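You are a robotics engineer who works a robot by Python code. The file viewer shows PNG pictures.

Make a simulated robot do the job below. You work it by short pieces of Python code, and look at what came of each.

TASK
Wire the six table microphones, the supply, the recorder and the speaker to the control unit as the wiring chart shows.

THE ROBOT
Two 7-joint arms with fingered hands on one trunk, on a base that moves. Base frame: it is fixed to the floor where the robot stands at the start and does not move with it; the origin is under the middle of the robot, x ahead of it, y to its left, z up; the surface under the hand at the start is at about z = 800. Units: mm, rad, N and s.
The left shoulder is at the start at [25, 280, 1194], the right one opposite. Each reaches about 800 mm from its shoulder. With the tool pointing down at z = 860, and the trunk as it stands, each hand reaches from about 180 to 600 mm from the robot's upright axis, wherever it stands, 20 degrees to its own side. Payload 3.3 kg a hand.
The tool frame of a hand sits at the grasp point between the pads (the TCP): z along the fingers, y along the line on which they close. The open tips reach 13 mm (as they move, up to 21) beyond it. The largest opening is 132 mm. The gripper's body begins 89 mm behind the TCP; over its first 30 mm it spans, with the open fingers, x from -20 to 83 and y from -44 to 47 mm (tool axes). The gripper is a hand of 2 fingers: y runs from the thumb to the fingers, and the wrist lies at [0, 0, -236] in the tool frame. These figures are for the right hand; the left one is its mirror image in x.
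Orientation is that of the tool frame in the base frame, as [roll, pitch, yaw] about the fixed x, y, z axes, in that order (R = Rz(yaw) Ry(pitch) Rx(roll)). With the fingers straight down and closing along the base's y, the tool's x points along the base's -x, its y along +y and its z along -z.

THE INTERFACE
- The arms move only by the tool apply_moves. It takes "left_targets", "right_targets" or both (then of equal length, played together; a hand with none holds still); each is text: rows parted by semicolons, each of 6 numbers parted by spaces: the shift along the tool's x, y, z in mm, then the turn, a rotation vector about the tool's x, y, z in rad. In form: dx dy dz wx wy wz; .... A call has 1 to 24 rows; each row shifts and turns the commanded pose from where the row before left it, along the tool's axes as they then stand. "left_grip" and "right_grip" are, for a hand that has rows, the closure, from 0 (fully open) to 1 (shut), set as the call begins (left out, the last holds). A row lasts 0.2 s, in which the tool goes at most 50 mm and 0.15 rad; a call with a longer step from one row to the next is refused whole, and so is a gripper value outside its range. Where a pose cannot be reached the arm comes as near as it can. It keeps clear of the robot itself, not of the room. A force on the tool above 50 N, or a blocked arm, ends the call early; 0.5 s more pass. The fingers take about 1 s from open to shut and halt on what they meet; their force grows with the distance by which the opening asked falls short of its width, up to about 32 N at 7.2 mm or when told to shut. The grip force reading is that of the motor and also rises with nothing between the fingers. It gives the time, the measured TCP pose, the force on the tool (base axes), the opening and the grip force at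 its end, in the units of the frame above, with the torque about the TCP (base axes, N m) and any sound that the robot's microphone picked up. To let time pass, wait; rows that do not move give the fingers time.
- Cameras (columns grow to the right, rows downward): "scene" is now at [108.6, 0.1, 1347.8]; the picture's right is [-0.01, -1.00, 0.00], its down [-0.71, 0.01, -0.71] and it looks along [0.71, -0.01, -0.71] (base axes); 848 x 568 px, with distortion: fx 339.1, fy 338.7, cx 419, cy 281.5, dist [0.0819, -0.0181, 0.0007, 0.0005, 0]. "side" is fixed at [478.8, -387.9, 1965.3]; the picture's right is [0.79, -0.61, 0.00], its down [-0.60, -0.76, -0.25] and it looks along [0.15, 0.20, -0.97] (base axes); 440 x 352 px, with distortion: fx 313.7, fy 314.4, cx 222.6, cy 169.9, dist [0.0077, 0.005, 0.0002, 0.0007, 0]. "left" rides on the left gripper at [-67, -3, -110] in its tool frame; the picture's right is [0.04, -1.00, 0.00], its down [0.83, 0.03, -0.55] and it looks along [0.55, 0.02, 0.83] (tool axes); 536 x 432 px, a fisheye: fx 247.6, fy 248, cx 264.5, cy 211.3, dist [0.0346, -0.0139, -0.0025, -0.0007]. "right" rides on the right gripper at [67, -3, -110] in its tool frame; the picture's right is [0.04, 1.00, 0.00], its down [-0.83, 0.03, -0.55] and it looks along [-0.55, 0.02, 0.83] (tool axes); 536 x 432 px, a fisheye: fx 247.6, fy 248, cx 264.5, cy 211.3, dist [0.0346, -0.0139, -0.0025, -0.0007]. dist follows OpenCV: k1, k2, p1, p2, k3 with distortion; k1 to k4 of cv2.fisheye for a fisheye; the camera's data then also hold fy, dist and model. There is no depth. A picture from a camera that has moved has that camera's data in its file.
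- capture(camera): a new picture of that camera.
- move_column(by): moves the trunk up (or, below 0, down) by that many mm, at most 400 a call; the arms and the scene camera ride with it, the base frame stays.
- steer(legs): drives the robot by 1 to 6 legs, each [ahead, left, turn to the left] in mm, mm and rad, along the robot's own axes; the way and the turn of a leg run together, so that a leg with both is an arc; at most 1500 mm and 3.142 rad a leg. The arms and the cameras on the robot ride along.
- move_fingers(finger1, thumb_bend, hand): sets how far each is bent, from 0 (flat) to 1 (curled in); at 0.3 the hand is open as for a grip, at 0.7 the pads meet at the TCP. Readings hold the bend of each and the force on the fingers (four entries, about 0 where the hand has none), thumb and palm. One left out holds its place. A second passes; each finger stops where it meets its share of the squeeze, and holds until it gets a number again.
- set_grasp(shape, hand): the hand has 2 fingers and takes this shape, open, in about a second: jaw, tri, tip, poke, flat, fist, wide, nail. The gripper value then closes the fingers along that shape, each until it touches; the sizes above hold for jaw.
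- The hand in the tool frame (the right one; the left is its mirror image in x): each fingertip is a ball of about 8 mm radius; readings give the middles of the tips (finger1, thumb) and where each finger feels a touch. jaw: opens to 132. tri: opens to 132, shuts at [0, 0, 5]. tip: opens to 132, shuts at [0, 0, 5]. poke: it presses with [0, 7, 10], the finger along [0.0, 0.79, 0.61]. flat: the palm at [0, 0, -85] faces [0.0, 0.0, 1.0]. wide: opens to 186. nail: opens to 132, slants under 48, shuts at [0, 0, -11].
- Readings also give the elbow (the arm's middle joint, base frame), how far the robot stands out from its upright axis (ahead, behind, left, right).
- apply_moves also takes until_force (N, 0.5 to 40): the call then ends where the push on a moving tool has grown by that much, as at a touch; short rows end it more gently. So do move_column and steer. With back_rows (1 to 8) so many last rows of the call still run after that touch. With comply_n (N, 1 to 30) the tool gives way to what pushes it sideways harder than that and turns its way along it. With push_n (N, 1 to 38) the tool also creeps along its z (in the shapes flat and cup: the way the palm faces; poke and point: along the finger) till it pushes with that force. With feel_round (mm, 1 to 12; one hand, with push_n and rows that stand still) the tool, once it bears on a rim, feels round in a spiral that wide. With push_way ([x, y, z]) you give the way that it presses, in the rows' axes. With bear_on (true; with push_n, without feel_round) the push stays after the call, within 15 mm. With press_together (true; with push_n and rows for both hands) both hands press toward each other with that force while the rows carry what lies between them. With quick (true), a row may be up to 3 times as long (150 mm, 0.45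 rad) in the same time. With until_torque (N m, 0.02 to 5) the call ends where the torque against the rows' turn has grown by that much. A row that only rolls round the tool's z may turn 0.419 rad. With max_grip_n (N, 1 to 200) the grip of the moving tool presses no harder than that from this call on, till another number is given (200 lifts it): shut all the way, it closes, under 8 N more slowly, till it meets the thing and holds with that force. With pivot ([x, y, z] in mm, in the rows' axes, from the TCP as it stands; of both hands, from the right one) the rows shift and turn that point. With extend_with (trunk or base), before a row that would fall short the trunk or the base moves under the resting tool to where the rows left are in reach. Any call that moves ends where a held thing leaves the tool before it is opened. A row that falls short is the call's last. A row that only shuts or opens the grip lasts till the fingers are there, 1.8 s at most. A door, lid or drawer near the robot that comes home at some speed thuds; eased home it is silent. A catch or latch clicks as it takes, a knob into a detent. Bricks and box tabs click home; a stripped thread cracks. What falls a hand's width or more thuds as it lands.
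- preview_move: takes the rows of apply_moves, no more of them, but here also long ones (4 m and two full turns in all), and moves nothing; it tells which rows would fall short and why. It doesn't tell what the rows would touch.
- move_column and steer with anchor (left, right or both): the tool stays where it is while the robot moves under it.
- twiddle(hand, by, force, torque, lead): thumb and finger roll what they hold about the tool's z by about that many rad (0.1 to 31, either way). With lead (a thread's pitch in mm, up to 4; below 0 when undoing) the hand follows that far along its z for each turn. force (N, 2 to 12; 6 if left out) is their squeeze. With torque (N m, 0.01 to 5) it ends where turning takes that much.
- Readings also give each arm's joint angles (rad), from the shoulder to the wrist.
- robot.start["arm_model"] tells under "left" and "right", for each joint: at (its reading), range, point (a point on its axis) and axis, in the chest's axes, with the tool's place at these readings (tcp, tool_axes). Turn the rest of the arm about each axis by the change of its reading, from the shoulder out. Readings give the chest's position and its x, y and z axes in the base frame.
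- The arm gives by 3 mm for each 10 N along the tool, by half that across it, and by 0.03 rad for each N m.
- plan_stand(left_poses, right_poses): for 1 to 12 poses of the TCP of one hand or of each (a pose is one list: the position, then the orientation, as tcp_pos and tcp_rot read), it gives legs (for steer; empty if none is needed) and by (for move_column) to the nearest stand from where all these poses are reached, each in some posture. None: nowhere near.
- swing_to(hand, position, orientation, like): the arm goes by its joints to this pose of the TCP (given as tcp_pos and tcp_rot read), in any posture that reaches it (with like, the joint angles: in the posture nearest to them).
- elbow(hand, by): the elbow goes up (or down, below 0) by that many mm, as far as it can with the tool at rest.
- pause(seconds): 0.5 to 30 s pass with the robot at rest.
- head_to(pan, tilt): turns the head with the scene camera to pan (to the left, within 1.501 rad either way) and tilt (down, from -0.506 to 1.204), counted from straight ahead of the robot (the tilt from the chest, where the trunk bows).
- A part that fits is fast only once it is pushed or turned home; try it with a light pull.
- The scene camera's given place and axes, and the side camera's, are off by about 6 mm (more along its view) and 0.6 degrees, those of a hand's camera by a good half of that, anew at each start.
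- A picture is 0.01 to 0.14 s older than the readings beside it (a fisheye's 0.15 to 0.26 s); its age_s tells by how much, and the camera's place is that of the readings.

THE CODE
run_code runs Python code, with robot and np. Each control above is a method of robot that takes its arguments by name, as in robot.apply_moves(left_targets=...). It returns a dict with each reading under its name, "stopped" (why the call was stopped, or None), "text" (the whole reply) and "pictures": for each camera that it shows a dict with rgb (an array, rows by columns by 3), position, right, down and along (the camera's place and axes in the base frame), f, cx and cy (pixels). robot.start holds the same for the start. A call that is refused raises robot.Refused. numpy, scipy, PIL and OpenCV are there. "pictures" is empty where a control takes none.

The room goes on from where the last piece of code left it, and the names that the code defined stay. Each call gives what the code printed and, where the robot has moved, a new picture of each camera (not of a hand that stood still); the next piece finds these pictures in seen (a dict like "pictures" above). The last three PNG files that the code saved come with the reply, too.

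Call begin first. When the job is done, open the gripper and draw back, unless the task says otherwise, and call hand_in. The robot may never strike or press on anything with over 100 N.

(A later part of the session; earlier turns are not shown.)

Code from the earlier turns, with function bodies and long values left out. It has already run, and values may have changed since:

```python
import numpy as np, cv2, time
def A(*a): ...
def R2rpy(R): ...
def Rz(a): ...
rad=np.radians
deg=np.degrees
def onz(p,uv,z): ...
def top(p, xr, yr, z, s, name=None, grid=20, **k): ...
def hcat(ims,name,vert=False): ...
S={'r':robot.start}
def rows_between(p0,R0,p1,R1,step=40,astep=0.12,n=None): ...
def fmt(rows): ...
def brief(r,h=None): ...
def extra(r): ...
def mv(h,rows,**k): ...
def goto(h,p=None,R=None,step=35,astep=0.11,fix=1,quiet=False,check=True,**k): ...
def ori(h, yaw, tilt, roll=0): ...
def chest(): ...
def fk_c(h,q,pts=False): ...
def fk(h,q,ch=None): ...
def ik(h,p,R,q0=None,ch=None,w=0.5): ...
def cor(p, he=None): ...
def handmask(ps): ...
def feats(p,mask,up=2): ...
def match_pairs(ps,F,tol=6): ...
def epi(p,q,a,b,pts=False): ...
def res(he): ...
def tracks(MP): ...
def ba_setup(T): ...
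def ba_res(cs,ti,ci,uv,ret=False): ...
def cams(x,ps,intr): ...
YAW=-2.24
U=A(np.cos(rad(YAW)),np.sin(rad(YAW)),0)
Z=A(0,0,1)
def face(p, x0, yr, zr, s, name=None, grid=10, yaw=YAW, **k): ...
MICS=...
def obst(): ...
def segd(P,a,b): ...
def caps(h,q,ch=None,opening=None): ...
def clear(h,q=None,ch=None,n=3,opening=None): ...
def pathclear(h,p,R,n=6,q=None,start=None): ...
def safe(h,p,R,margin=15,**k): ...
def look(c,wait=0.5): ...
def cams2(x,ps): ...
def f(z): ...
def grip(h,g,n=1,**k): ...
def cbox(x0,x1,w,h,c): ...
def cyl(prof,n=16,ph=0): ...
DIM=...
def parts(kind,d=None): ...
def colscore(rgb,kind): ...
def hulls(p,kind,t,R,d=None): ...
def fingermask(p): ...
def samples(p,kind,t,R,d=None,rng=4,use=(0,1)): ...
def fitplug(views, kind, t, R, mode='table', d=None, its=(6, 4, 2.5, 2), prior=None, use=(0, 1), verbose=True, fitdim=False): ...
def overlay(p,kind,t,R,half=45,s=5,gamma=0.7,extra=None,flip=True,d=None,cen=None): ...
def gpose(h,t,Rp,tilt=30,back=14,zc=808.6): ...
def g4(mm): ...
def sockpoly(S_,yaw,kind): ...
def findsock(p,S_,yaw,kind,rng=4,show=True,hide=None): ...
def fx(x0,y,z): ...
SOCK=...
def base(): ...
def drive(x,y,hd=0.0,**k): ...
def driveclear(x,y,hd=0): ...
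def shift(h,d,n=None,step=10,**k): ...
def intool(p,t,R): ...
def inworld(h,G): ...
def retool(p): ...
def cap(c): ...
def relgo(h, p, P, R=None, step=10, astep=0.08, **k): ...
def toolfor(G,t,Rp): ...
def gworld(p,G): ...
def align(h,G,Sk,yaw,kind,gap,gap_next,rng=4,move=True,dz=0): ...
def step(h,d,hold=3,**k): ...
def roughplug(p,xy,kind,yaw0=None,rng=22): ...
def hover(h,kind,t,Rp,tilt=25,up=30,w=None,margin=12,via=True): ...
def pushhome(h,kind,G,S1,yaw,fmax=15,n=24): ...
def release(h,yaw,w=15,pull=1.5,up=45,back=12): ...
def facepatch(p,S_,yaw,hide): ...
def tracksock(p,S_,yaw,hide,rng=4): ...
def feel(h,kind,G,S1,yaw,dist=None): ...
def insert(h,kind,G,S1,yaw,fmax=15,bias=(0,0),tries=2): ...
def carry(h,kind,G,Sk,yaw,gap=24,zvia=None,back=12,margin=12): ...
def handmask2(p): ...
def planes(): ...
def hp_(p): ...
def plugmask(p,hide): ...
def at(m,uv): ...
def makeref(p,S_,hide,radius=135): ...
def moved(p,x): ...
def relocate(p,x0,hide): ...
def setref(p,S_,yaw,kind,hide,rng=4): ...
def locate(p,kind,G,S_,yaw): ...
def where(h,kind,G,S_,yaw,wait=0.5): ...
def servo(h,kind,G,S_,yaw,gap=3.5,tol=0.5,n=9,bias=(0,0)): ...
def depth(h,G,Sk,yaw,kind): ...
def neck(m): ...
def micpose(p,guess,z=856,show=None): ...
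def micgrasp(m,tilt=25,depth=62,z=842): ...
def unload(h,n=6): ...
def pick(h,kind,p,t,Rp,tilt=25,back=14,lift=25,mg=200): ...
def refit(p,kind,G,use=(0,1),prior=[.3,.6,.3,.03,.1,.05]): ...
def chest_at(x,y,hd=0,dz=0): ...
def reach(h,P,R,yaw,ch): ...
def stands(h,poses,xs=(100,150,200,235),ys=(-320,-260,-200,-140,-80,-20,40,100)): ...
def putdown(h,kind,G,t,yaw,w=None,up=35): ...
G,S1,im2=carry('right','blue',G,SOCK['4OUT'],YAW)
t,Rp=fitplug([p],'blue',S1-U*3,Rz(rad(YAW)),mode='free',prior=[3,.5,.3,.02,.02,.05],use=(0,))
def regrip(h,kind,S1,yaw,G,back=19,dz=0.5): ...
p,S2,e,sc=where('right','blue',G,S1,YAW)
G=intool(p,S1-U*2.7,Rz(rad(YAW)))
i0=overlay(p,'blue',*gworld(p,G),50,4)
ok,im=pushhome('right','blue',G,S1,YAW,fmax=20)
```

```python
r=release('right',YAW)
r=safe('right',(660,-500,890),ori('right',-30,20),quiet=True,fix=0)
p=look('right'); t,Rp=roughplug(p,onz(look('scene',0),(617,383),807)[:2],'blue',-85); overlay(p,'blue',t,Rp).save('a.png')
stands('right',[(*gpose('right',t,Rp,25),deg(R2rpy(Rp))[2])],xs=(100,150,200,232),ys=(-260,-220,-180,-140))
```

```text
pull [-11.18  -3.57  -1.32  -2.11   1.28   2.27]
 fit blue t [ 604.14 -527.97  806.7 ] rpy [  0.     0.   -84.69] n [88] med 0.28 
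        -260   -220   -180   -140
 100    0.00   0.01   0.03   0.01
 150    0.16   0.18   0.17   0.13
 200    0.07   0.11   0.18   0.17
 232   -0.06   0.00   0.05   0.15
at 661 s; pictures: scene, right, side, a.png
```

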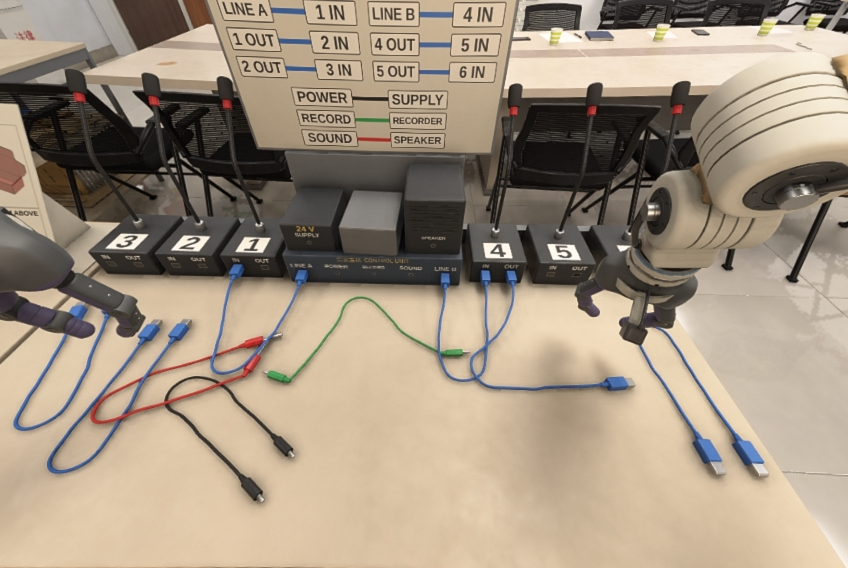

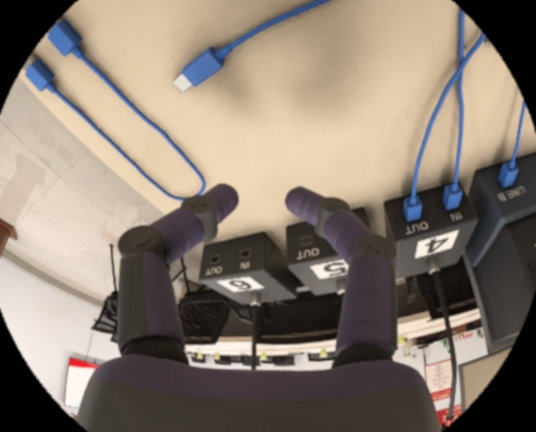

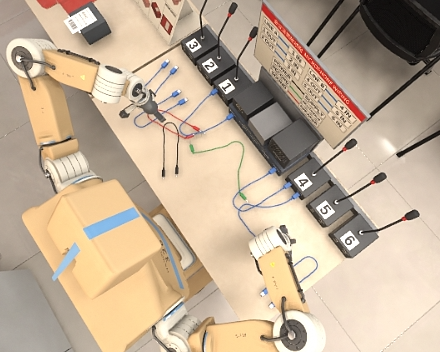

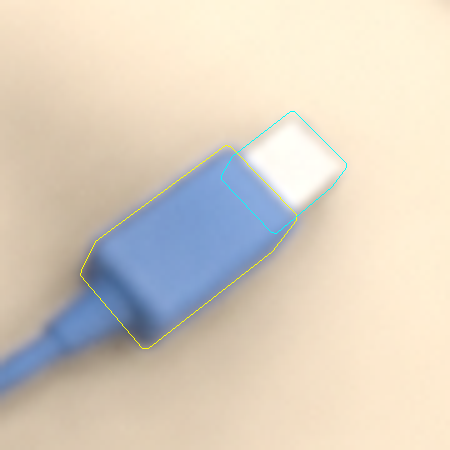

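```python
r=drive(170,-195)
p,t,Rp=hover('right','blue',t,Rp,up=25)
G,im1=pick('right','blue',p,t,Rp,lift=35,back=16.5)
r=safe('right',(670,-490,865),ori('right',-10,25),step=15,astep=0.08,fix=0,quiet=True)
r=drive(232,-270)
G,S1,im2=carry('right','blue',G,SOCK['5IN'],YAW)
hcat([im1,im2],'a.png',True)
```

```text
base [172.7, -193.4, -0.003] None
 fit blue t [ 603.91 -527.05  806.7 ] rpy [  0.     0.   -85.53] n [84] med 0.30 
 q [2.075, 0.215, -2.346, 1.634, -1.309, 0.244, 2.728] [(214, 'wrist', 'speaker'), (251, 'palm', 'neck5')]
 down: tip z 813.1 [-0.1, -0.6, 0.7] touched
 grip point in tool [ 0.3   0.1  11.88]
 shut 13.4 24.3 [[0.4, 15.0, 5.1], [0.4, -11.8, 4.1]] [0.2, 0.4, 5.2]
 fit blue t [ 605.51 -530.1   804.85] rpy [  0.41   0.   -86.27] n [38] med 0.24 
 G [-14.76   1.97  17.53] [-179.59  -25.21 -179.5 ] -> [-14.93   1.21  17.64] [ 178.77  -25.02 -178.09] lifted 13.3 14.5
base [230.5, -267.2, -0.001] None
 G [-15.2    1.38  17.51] [ 179.82  -25.21 -178.61] 14.5
 socket off dy 1.0 dz -0.1 score 32.8 n 51
 q [1.977, 0.394, -2.107, 1.672, -1.004, -0.14, 1.271] [(125, 'f2', 'neck5'), (153, 'f1', 'neck4')]
at 685 s; pictures: scene, right, left, side, a.png
```

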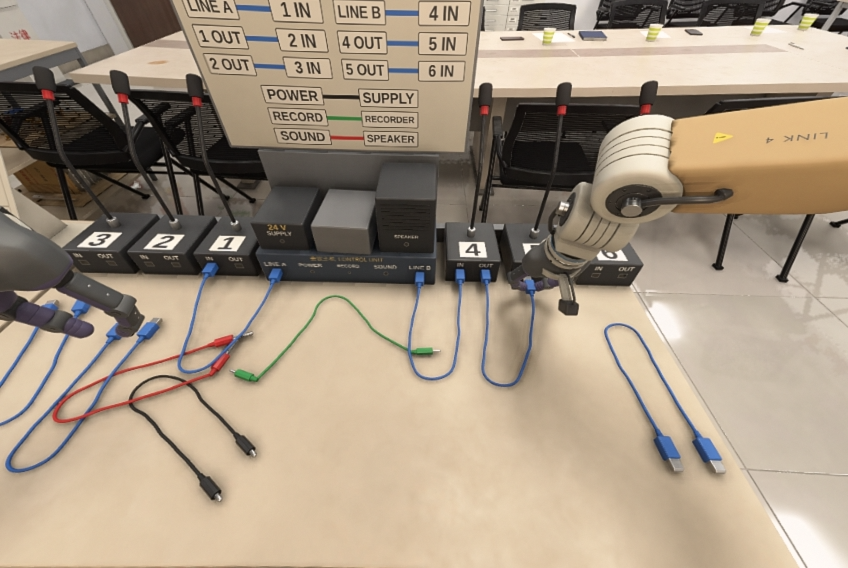

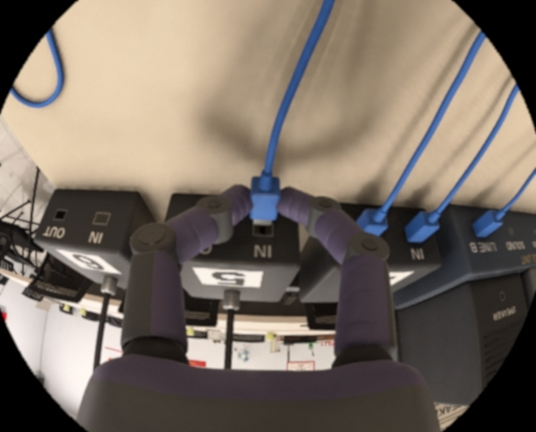

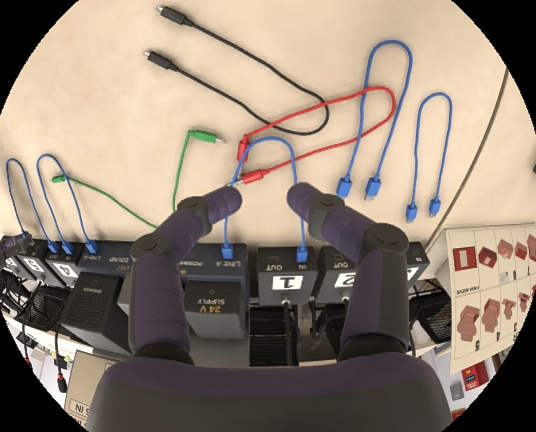

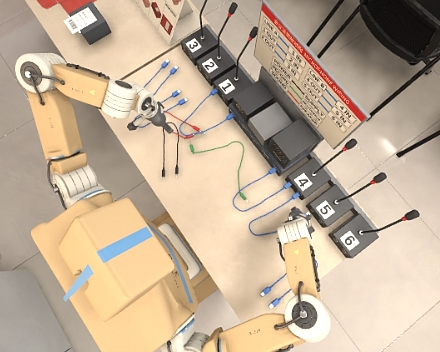

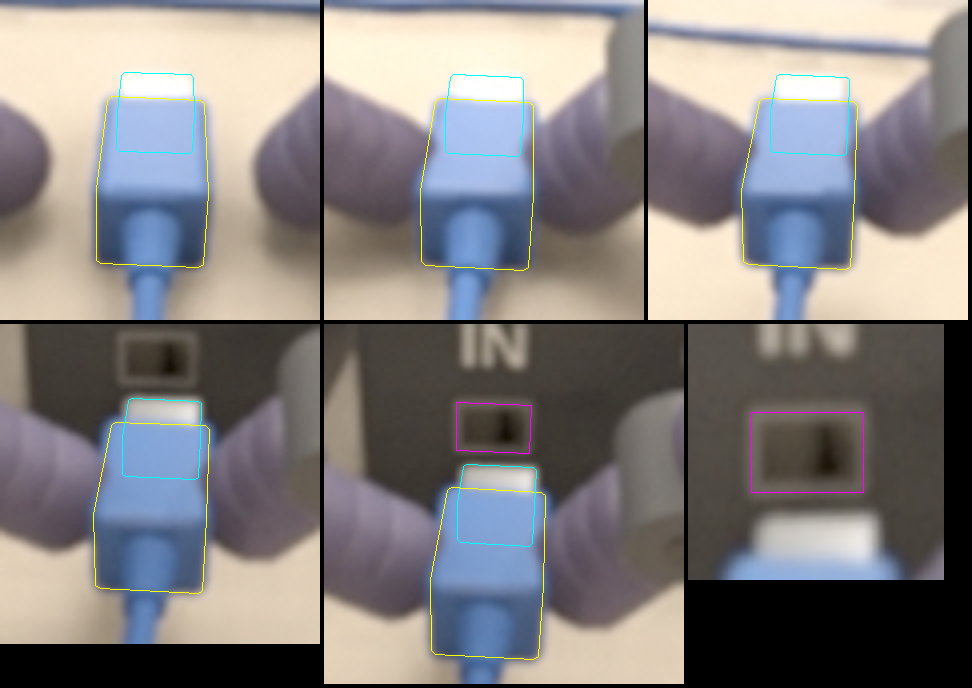

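```python
ok,im=insert('right','blue',G,S1,YAW,bias=(0,-0.5)); im.save('a.png'); print(ok)
if ok: r=release('right',YAW)
```

```text
servo (8.7 1.1 0.6 c0.96) (3.4 -0.7 -1.3 c0.96) (3.2 -0.3 1.2 c0.95) (2.9 0.1 -0.4 c0.95)
 feel: tip->socket [-6.97 -1.06 -1.28] c0.93 [-2.2, 0.2, -0.6] True
 push 5.2:-4,-0,-1 | 4.8:-7,-0,0 | 3.5:-7,1,0 | 2.3:-9,1,0 | 1.6:-11,0,-0 | 1.4:-15,0,0 | 1.1:-16,-1,1
False
at 699 s; pictures: scene, right, side, a.png
```

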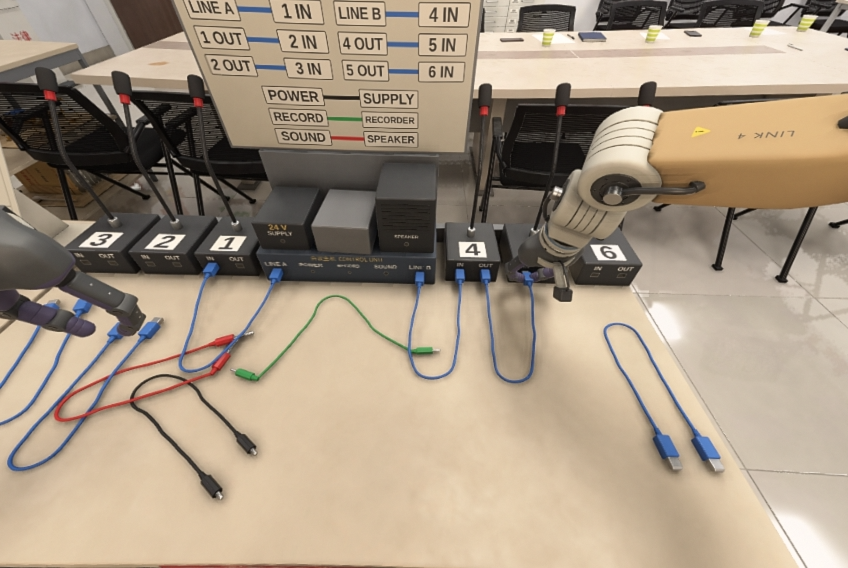

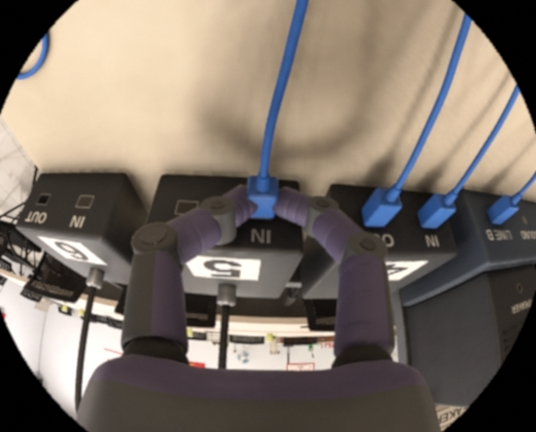

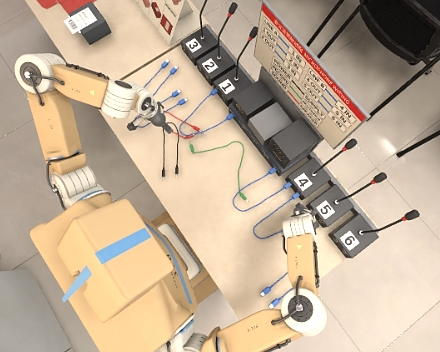

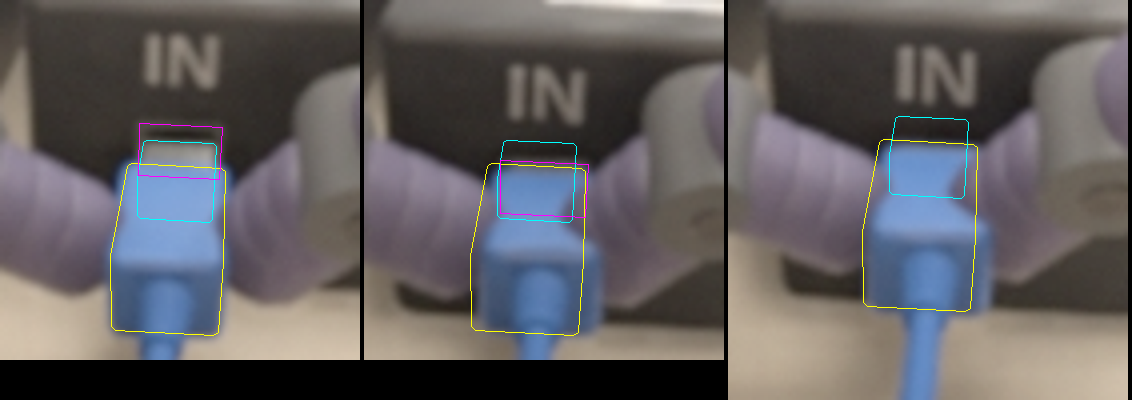

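```python
lib16=r'''
def relieve(h,yaw):
    u=Rz(rad(yaw))[:,0]
    for i in range(4):
        F=A(*S['r'][h+'_contact_force'])@u
        if F>-4: break
        r=step(h,u*max(F*0.2,-2.5),2)
def regrip(h,kind,S1,yaw,G,back=19,dz=0.5):
    Rs=Rz(rad(yaw))
    for i in range(4):
        p,S2,e,sc=where(h,kind,G,S1,yaw); b=Rs.T@(p['tcp']+5*p['R'][:,2]-S1); d=A(-back,0,dz)-b; print(' ball',b,end='')
        if np.abs(d[1:]).max()<0.7 and abs(d[0])<1.5: break
        if i<3: shift(h,Rs@d*0.85,step=2.5)
    r=grip(h,1.0,n=4,max_grip_n=200); print(' shut',r[h+'_opening'],r[h+'_gripper_force'],r[h+'_contact_force'],r[h+'_fingertips']); extra(r)
    return p
def finish(h,kind,G,S1,yaw,gap,fmax=20,hold=16):
    u=Rz(rad(yaw))[:,0]; relieve(h,yaw); r=grip(h,g4(DIM[kind][1]+9),n=2); extra(r)
    p=regrip(h,kind,S1,yaw,G,back=gap+hold)
    p,S2,e,sc=where(h,kind,G,S1,yaw); G=intool(p,S1-u*gap,Rz(rad(yaw))); i0=overlay(p,kind,*gworld(p,G),45,4)
    ok,im=pushhome(h,kind,G,S1,yaw,fmax=fmax); return ok,G,hcat([i0,im],None)
def insert(h,kind,G,S1,yaw,fmax=20,bias=(0,0),tries=2):
    u=Rz(rad(yaw))[:,0]; ims=[]
    for k in range(tries):
        p,S2,e,im=servo(h,kind,G,S1,yaw,bias=bias); ims.append(im)
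        e,im=feel(h,kind,G,S1,yaw); ims.append(im)
        if e[0]<-3.5:
            ok,im=pushhome(h,kind,G,S1,yaw,5.5,n=4)
            p,d=depth(h,G,S1,yaw,kind)
            ok2,G,im=finish(h,kind,G,S1,yaw,d+1,fmax); ims.append(im); return ok or ok2,hcat(ims,None)
        shift(h,-u*3.5)
    print(' NOT IN'); return False,hcat(ims,None)
'''
open('lib16.py','w').write(lib16); exec(lib16)
ok,G,im=finish('right','blue',G,S1,YAW,4); im.save('a.png'); print(ok)
if ok: r=release('right',YAW)
```

```text
ball [-20.92  -1.07   4.35] ball [-20.01  -0.54   3.02] ball [-19.78   0.24   1.74] ball [-20.17  -0.14   0.61] shut 15.7 32.2 [1.8, -2.2, 1.0] [[0.6, 12.6, 4.3], [0.3, -13.2, 3.6]]
 push 3.7:-4,-2,-1 | 3.4:-6,-3,0 | 2.4:-7,-3,0 | 2.0:-9,-3,-1 | 1.4:-12,-2,-1 | -2.1:-7,-3,-0 heard: snap | -2.9:-8,-2,-0 | -3.7:-12,-4,0
True
 pull [-12.25  -5.6   -2.78  -1.18   2.6 ]
at 725 s; pictures: scene, right, side, a.png
```

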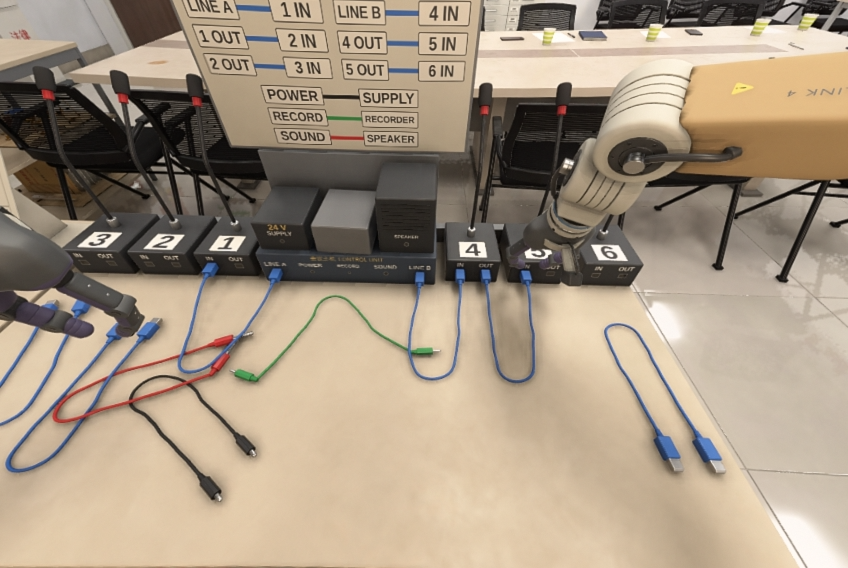

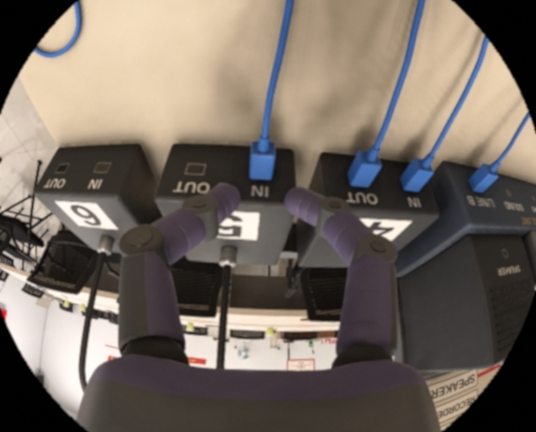

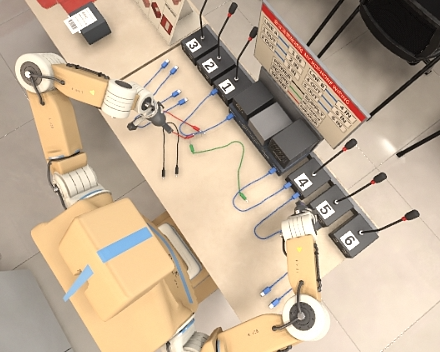

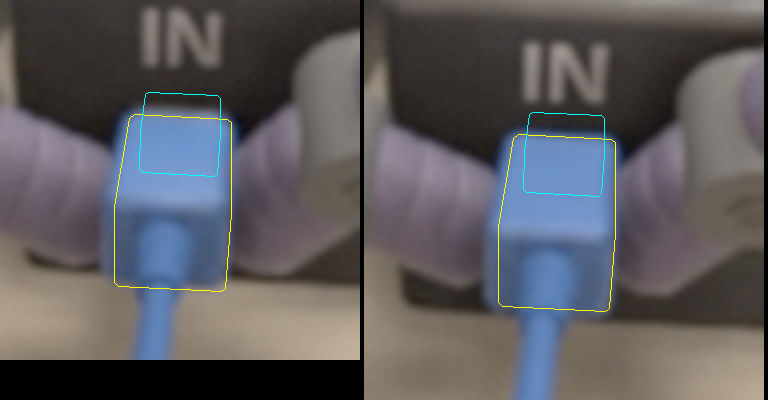

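```python
r=safe('right',(660,-540,900),ori('right',20,15),quiet=True,fix=0)
s_=look('scene'); t,Rp=roughplug(s_,(515,-590),'blue',178); t2,Rp2=roughplug(s_,(515,-638),'blue',178)
stands('right',[(*gpose('right',t,Rp,25),178),(A(560,-480,860),ori('right',80,25),80)],xs=(100,150,200,232),ys=(-320,-280,-240))
```

```text
fit blue t [ 501.04 -586.77  806.7 ] rpy [  -0.     0.  -179.1] n [57] med 0.20 
 fit blue t [ 500.22 -634.3   806.7 ] rpy [ -0.     0.   179.23] n [57] med 0.11 
        -320   -280   -240
 100   -0.05  -0.06  -0.10
 150    0.12   0.05   0.00
 200    0.28   0.22   0.15
 232    0.24   0.24   0.18
at 727 s; pictures: scene, right, side
```

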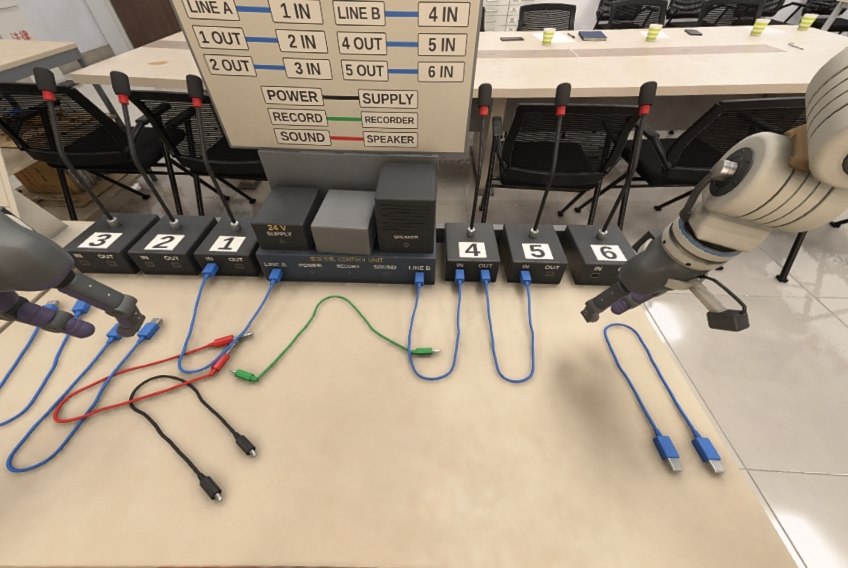

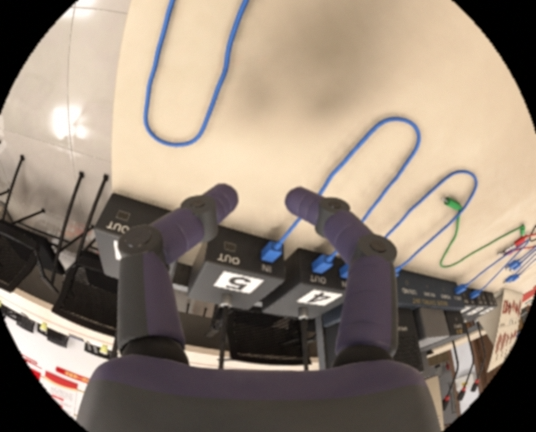

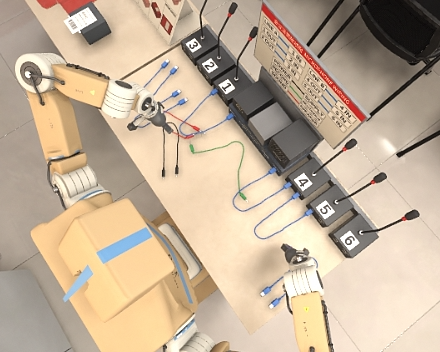

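```python
r=drive(215,-315)
r=safe('right',(590,-560,890),ori('right',100,20),quiet=True,fix=0)
p,t,Rp=hover('right','blue',t,Rp,up=25)
G,im1=pick('right','blue',p,t,Rp,lift=25,back=16); im1.save('a.png')
r=safe('right',(520,-500,842),ori('right',145,25),step=10,astep=0.06,fix=0,quiet=True)
r=safe('right',(555,-440,845),ori('right',90,25),step=10,astep=0.06,fix=0,quiet=True)
```

```text
base [216.3, -315.7, 0.003] None
 fit blue t [ 498.39 -587.78  806.7 ] rpy [ -0.     0.   178.76] n [74] med 0.36 
 q [2.086, 0.473, -2.281, 1.81, -1.18, 0.688, -1.969] [(227, 'wrist', 'neck6'), (240, 'wrist', 'neck5')]
 down: tip z 811.2 [-1.0, 0.6, 0.7] touched
 grip point in tool [2.36 0.44 8.85]
 shut 13.0 27.6 [[0.2, 14.1, 4.0], [0.4, -11.6, 3.8]] [0.2, -0.7, 4.2]
 fit blue t [ 498.84 -587.58  805.83] rpy [ -1.85  -0.01 178.39] n [37] med 0.22 
 G [-11.59   1.54  13.99] [ 178.02  -25.43 -179.33] -> [-11.44   0.85  14.37] [ 178.5   -26.89 -179.13] lifted 12.5 14.4
at 751 s; pictures: scene, right, left, side, a.png
```

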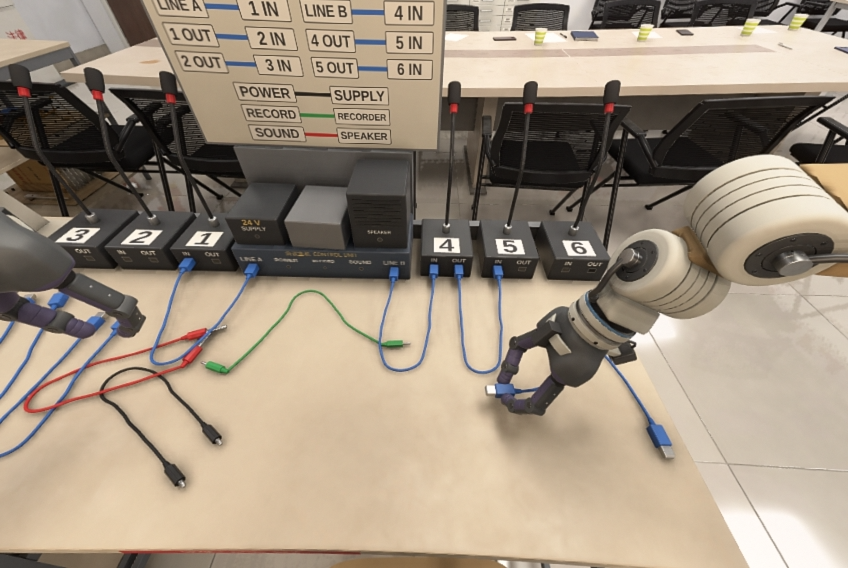

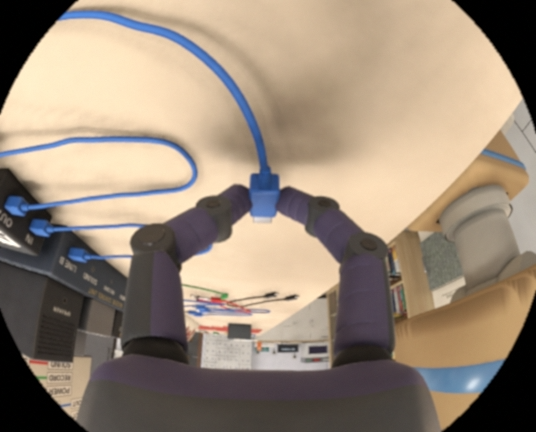

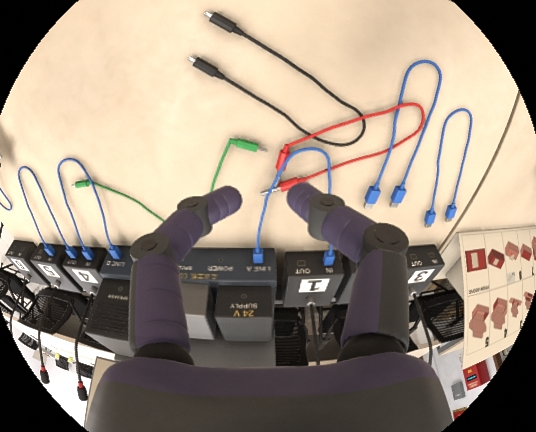

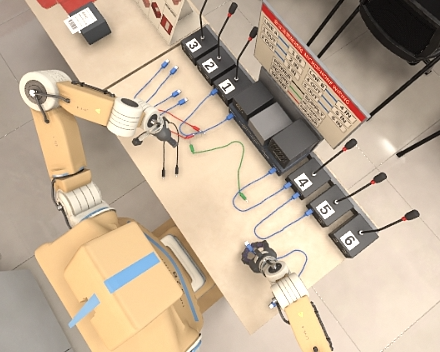

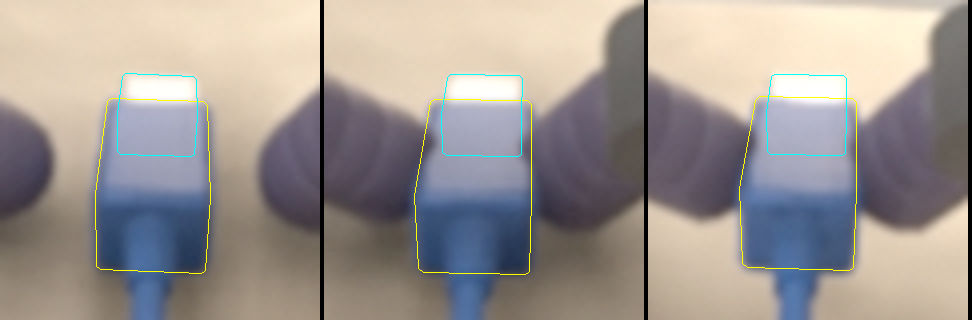

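```python
ims=[]
for P_,yw in [((610,-430,850),55),((690,-460,855),20),((730,-505,855),0)]:
    r=safe('right',P_,ori('right',yw,25),step=10,astep=0.06,fix=0,quiet=True)
    s_=look('scene',0); ims.append(top(s_,(430,830),(-720,-380),806,1.5,None,grid=50))
    c=colscore(top(s_,(430,600),(-700,-660),806,1,None,0).arr,'blue')
    if (c>0.7).sum()>60: print('near edge'); break
hcat(ims,'a.png')
```

```text
at 758 s; pictures: scene, right, side, a.png
```

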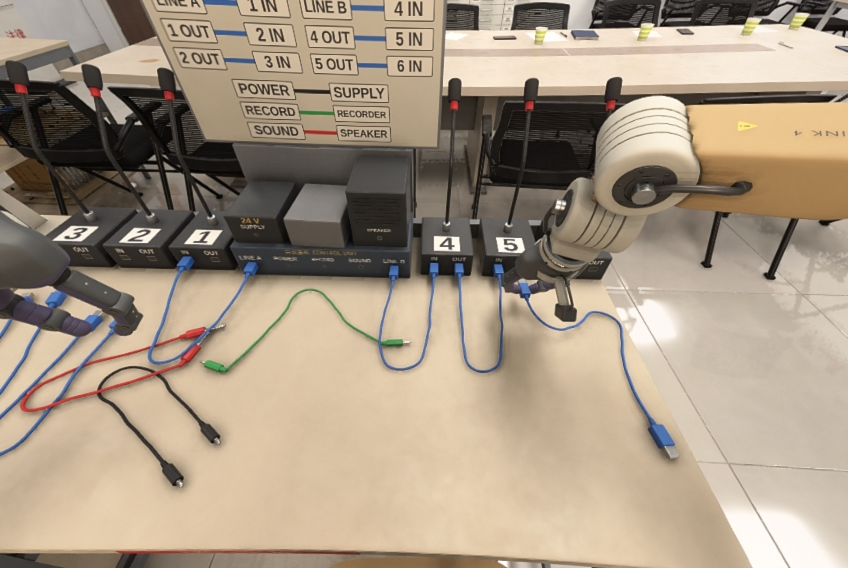

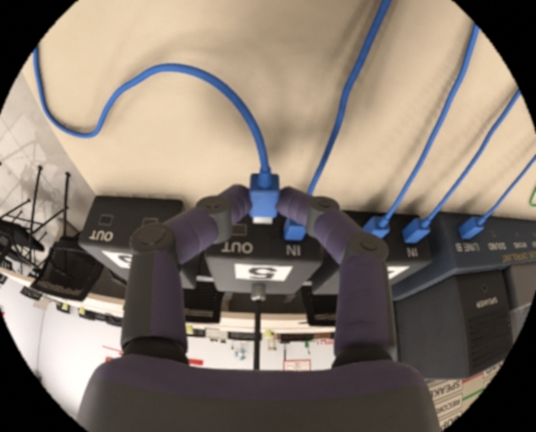

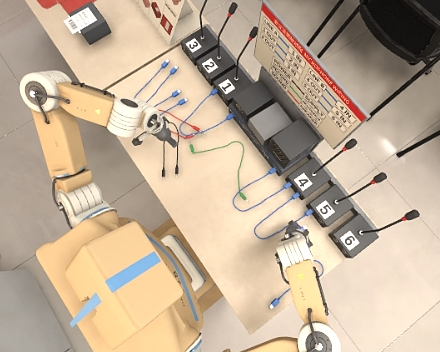

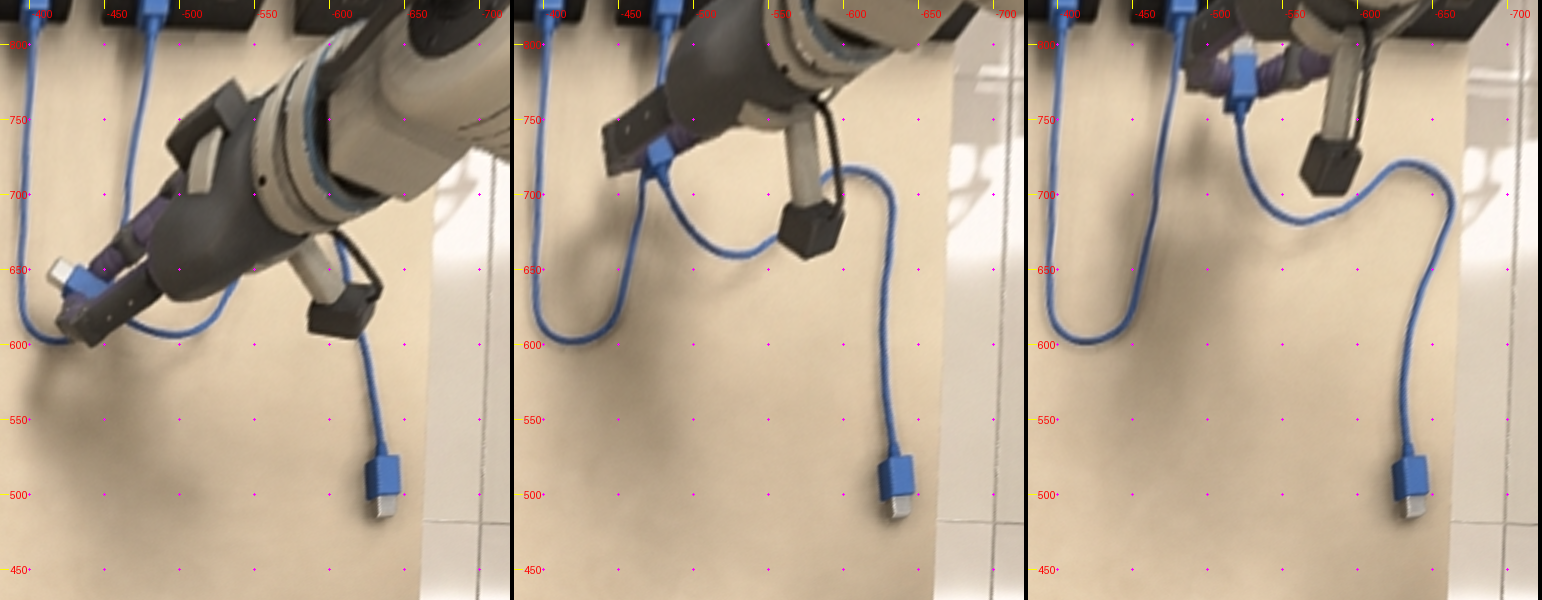

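```python
r=drive(232,-300)
G,S1,im2=carry('right','blue',G,SOCK['5OUT'],YAW)
ok,im=insert('right','blue',G,S1,YAW); hcat([im2,im],'a.png',True); print(ok)
if ok: r=release('right',YAW)
```

```text
base [226.9, -300.3, -0.004] None
 G [-11.42   1.26  14.54] [ 179.38  -26.73 -179.74] 14.4
 socket off dy 0.0 dz -1.6 score 33.7 n 72
 q [1.806, 0.503, -1.854, 1.67, -1.166, -0.288, 1.175] [(123, 'f1', 'neck5'), (148, 'f2', 'neck6')]
 servo (9.4 -0.2 1.4 c0.97) (3.7 0.1 0.5 c0.95) (3.6 0.2 0.4 c0.95)
 feel: tip->socket [-7.36  0.27  0.29] c0.93 [-2.1, 0.2, -0.4] True
 push 5.1:-5,-1,0 | 4.7:-6,1,0
 ball [-18.03  -1.2    3.41] ball [-22.13   0.05   0.67] shut 11.5 32.3 [0.8, -1.2, -0.3] [[0.7, 12.6, 5.1], [0.5, -12.3, 4.1]]
 push 5.5:-3,-1,-1 | 4.8:-6,-1,-0 | 4.5:-8,-1,-0 | 1.8:-7,-1,-0 | 1.4:-8,-3,0 | -0.5:-9,-3,-0 heard: snap | -1.2:-9,-4,0 | -1.6:-13,-2,-1
True
 pull [-12.61  -6.32  -3.28  -0.59  -1.34   1.07   1.44   0.59  -0.71  -0.56  -0.9    0.68   0.19]
at 800 s; pictures: scene, right, left, side, a.png
```

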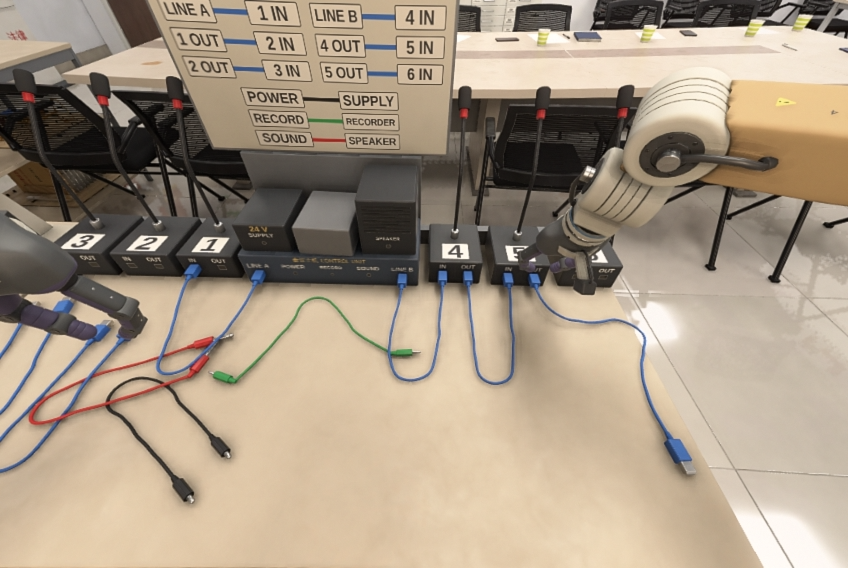

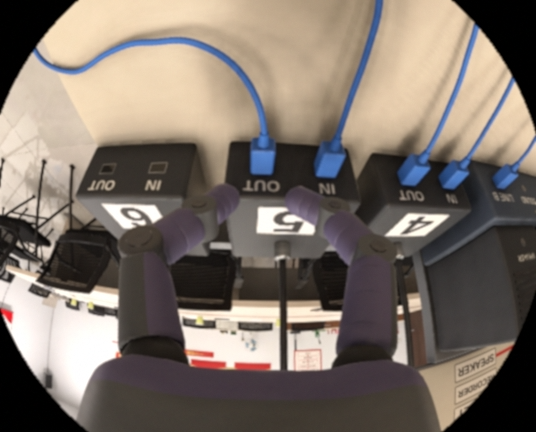

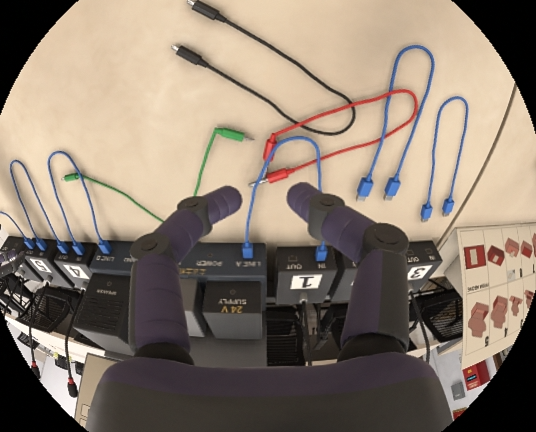

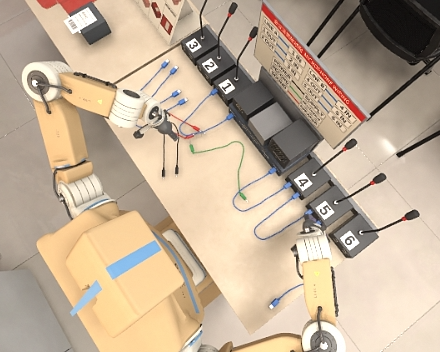

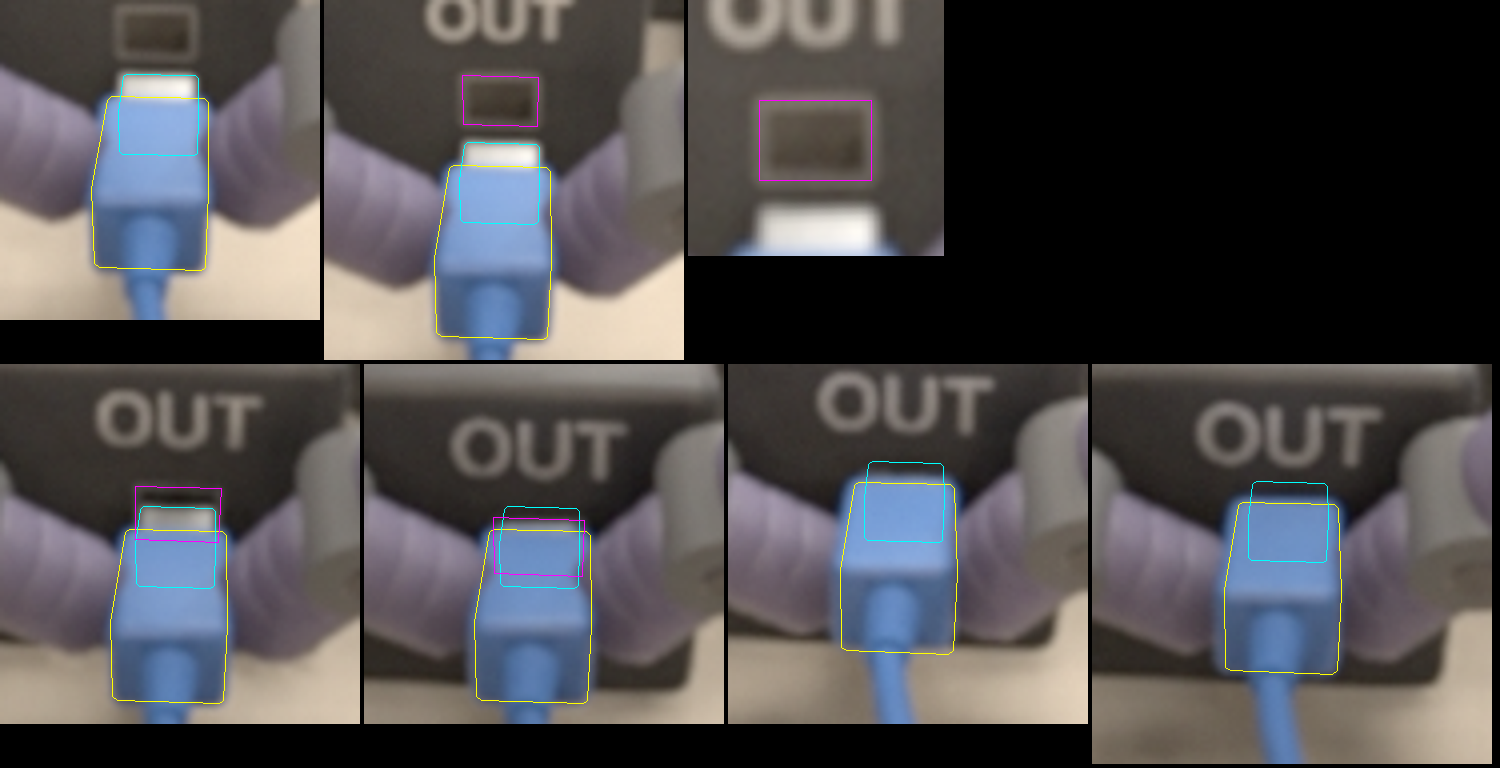

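```python
r=safe('right',(770,-480,900),ori('right',70,15),quiet=True,fix=0); print(clear('right'))
p=look('right'); print(p['position'])
top(p,(770,840),(-550,-250),836.5,5.5,'a.png',grid=10,gamma=0.6)
micpose(p,MICS[5])
```

```text
[(91, 'palm', 'neck5'), (135, 'palm', 'neck6'), (142, 'f2', 'neck4')]
[ 740.22 -570.83  991.69]
 mic front (812.6 -497.5) yaw -3.1 label 51.5 x 46.5
at 804 s; pictures: scene, right, side, a.png
```

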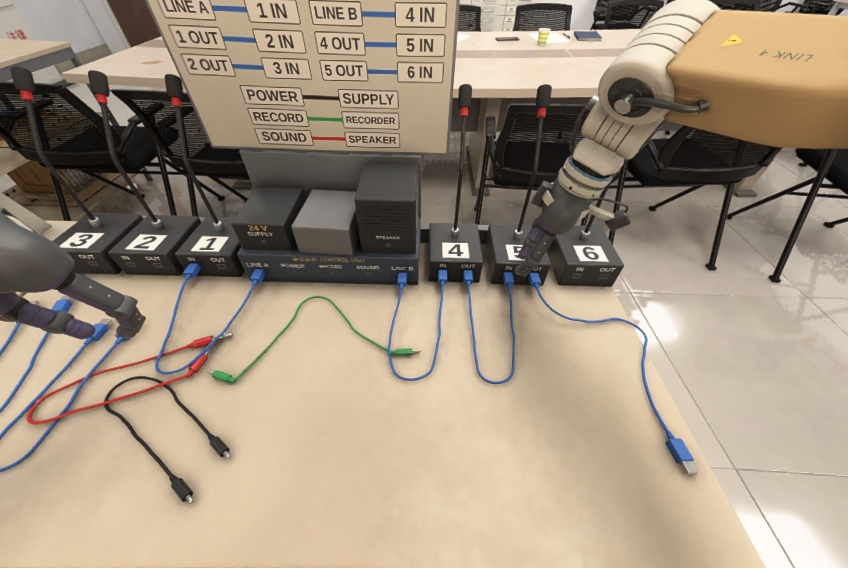

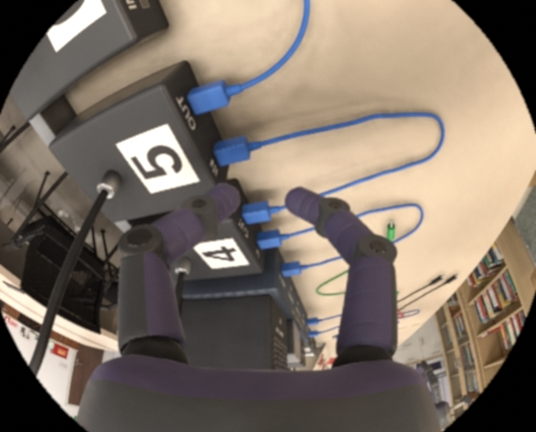

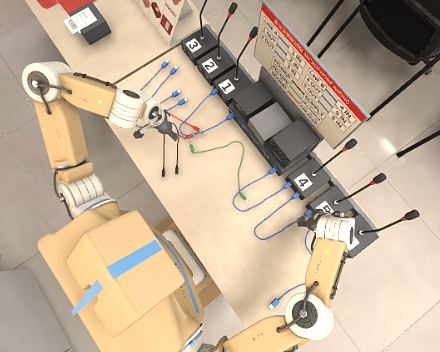

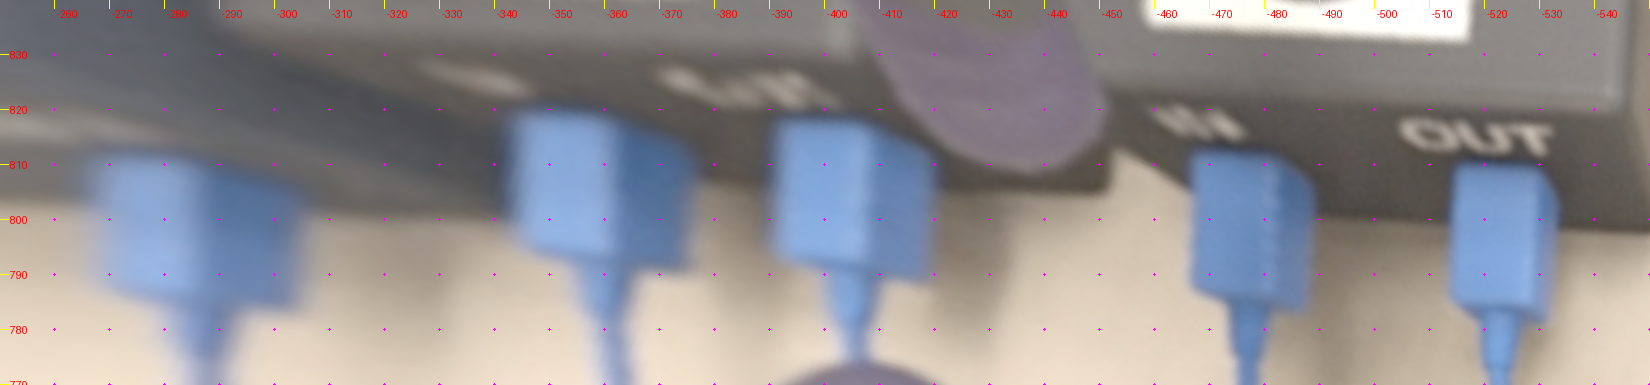

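```python
MICS[5]=(811.3,-499.7,-2.8)
r=safe('right',(620,-590,890),ori('right',120,20),quiet=True,fix=0)
s_=look('scene'); t,Rp=roughplug(s_,onz(s_,(679,451),807)[:2],'blue',180)
p,t,Rp=hover('right','blue',t,Rp,up=25)
G,im1=pick('right','blue',p,t,Rp,lift=35,back=16); im1.save('a.png')
r=safe('right',(530,-560,865),ori('right',130,25),step=10,astep=0.06,fix=0,quiet=True)
r=safe('right',(600,-540,875),ori('right',70,25),step=10,astep=0.06,fix=0,quiet=True)
r=safe('right',(700,-595,870),ori('right',10,25),step=10,astep=0.06,fix=0,quiet=True)
```

```text
fit blue t [ 498.88 -634.51  806.7 ] rpy [   0.      0.   -178.18] n [55] med 0.11 
 fit blue t [ 497.39 -634.22  806.7 ] rpy [  -0.      0.   -178.11] n [69] med 0.31 
 q [2.15, 0.63, -2.396, 1.876, -1.211, 0.637, -2.129] [(225, 'wrist', 'neck6'), (255, 'wrist', 'neck5')]
 down: tip z 811.6 [0.2, -0.1, 1.5] touched
 grip point in tool [ 2.07 -0.4   9.42]
 shut 13.7 32.3 [[0.2, 12.6, 4.4], [0.5, -12.0, 3.3]] [-0.9, 0.8, 3.4]
 fit blue t [ 494.71 -636.24  806.9 ] rpy [ -3.6   -0.1  178.59] n [35] med 0.19 
 G [-13.97   0.43  16.39] [ 174.62  -25.19 -176.49] -> [-14.     0.01  16.48] [ 176.5   -25.63 -177.33] lifted 12.9 14.8
at 832 s; pictures: scene, right, side, a.png
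```

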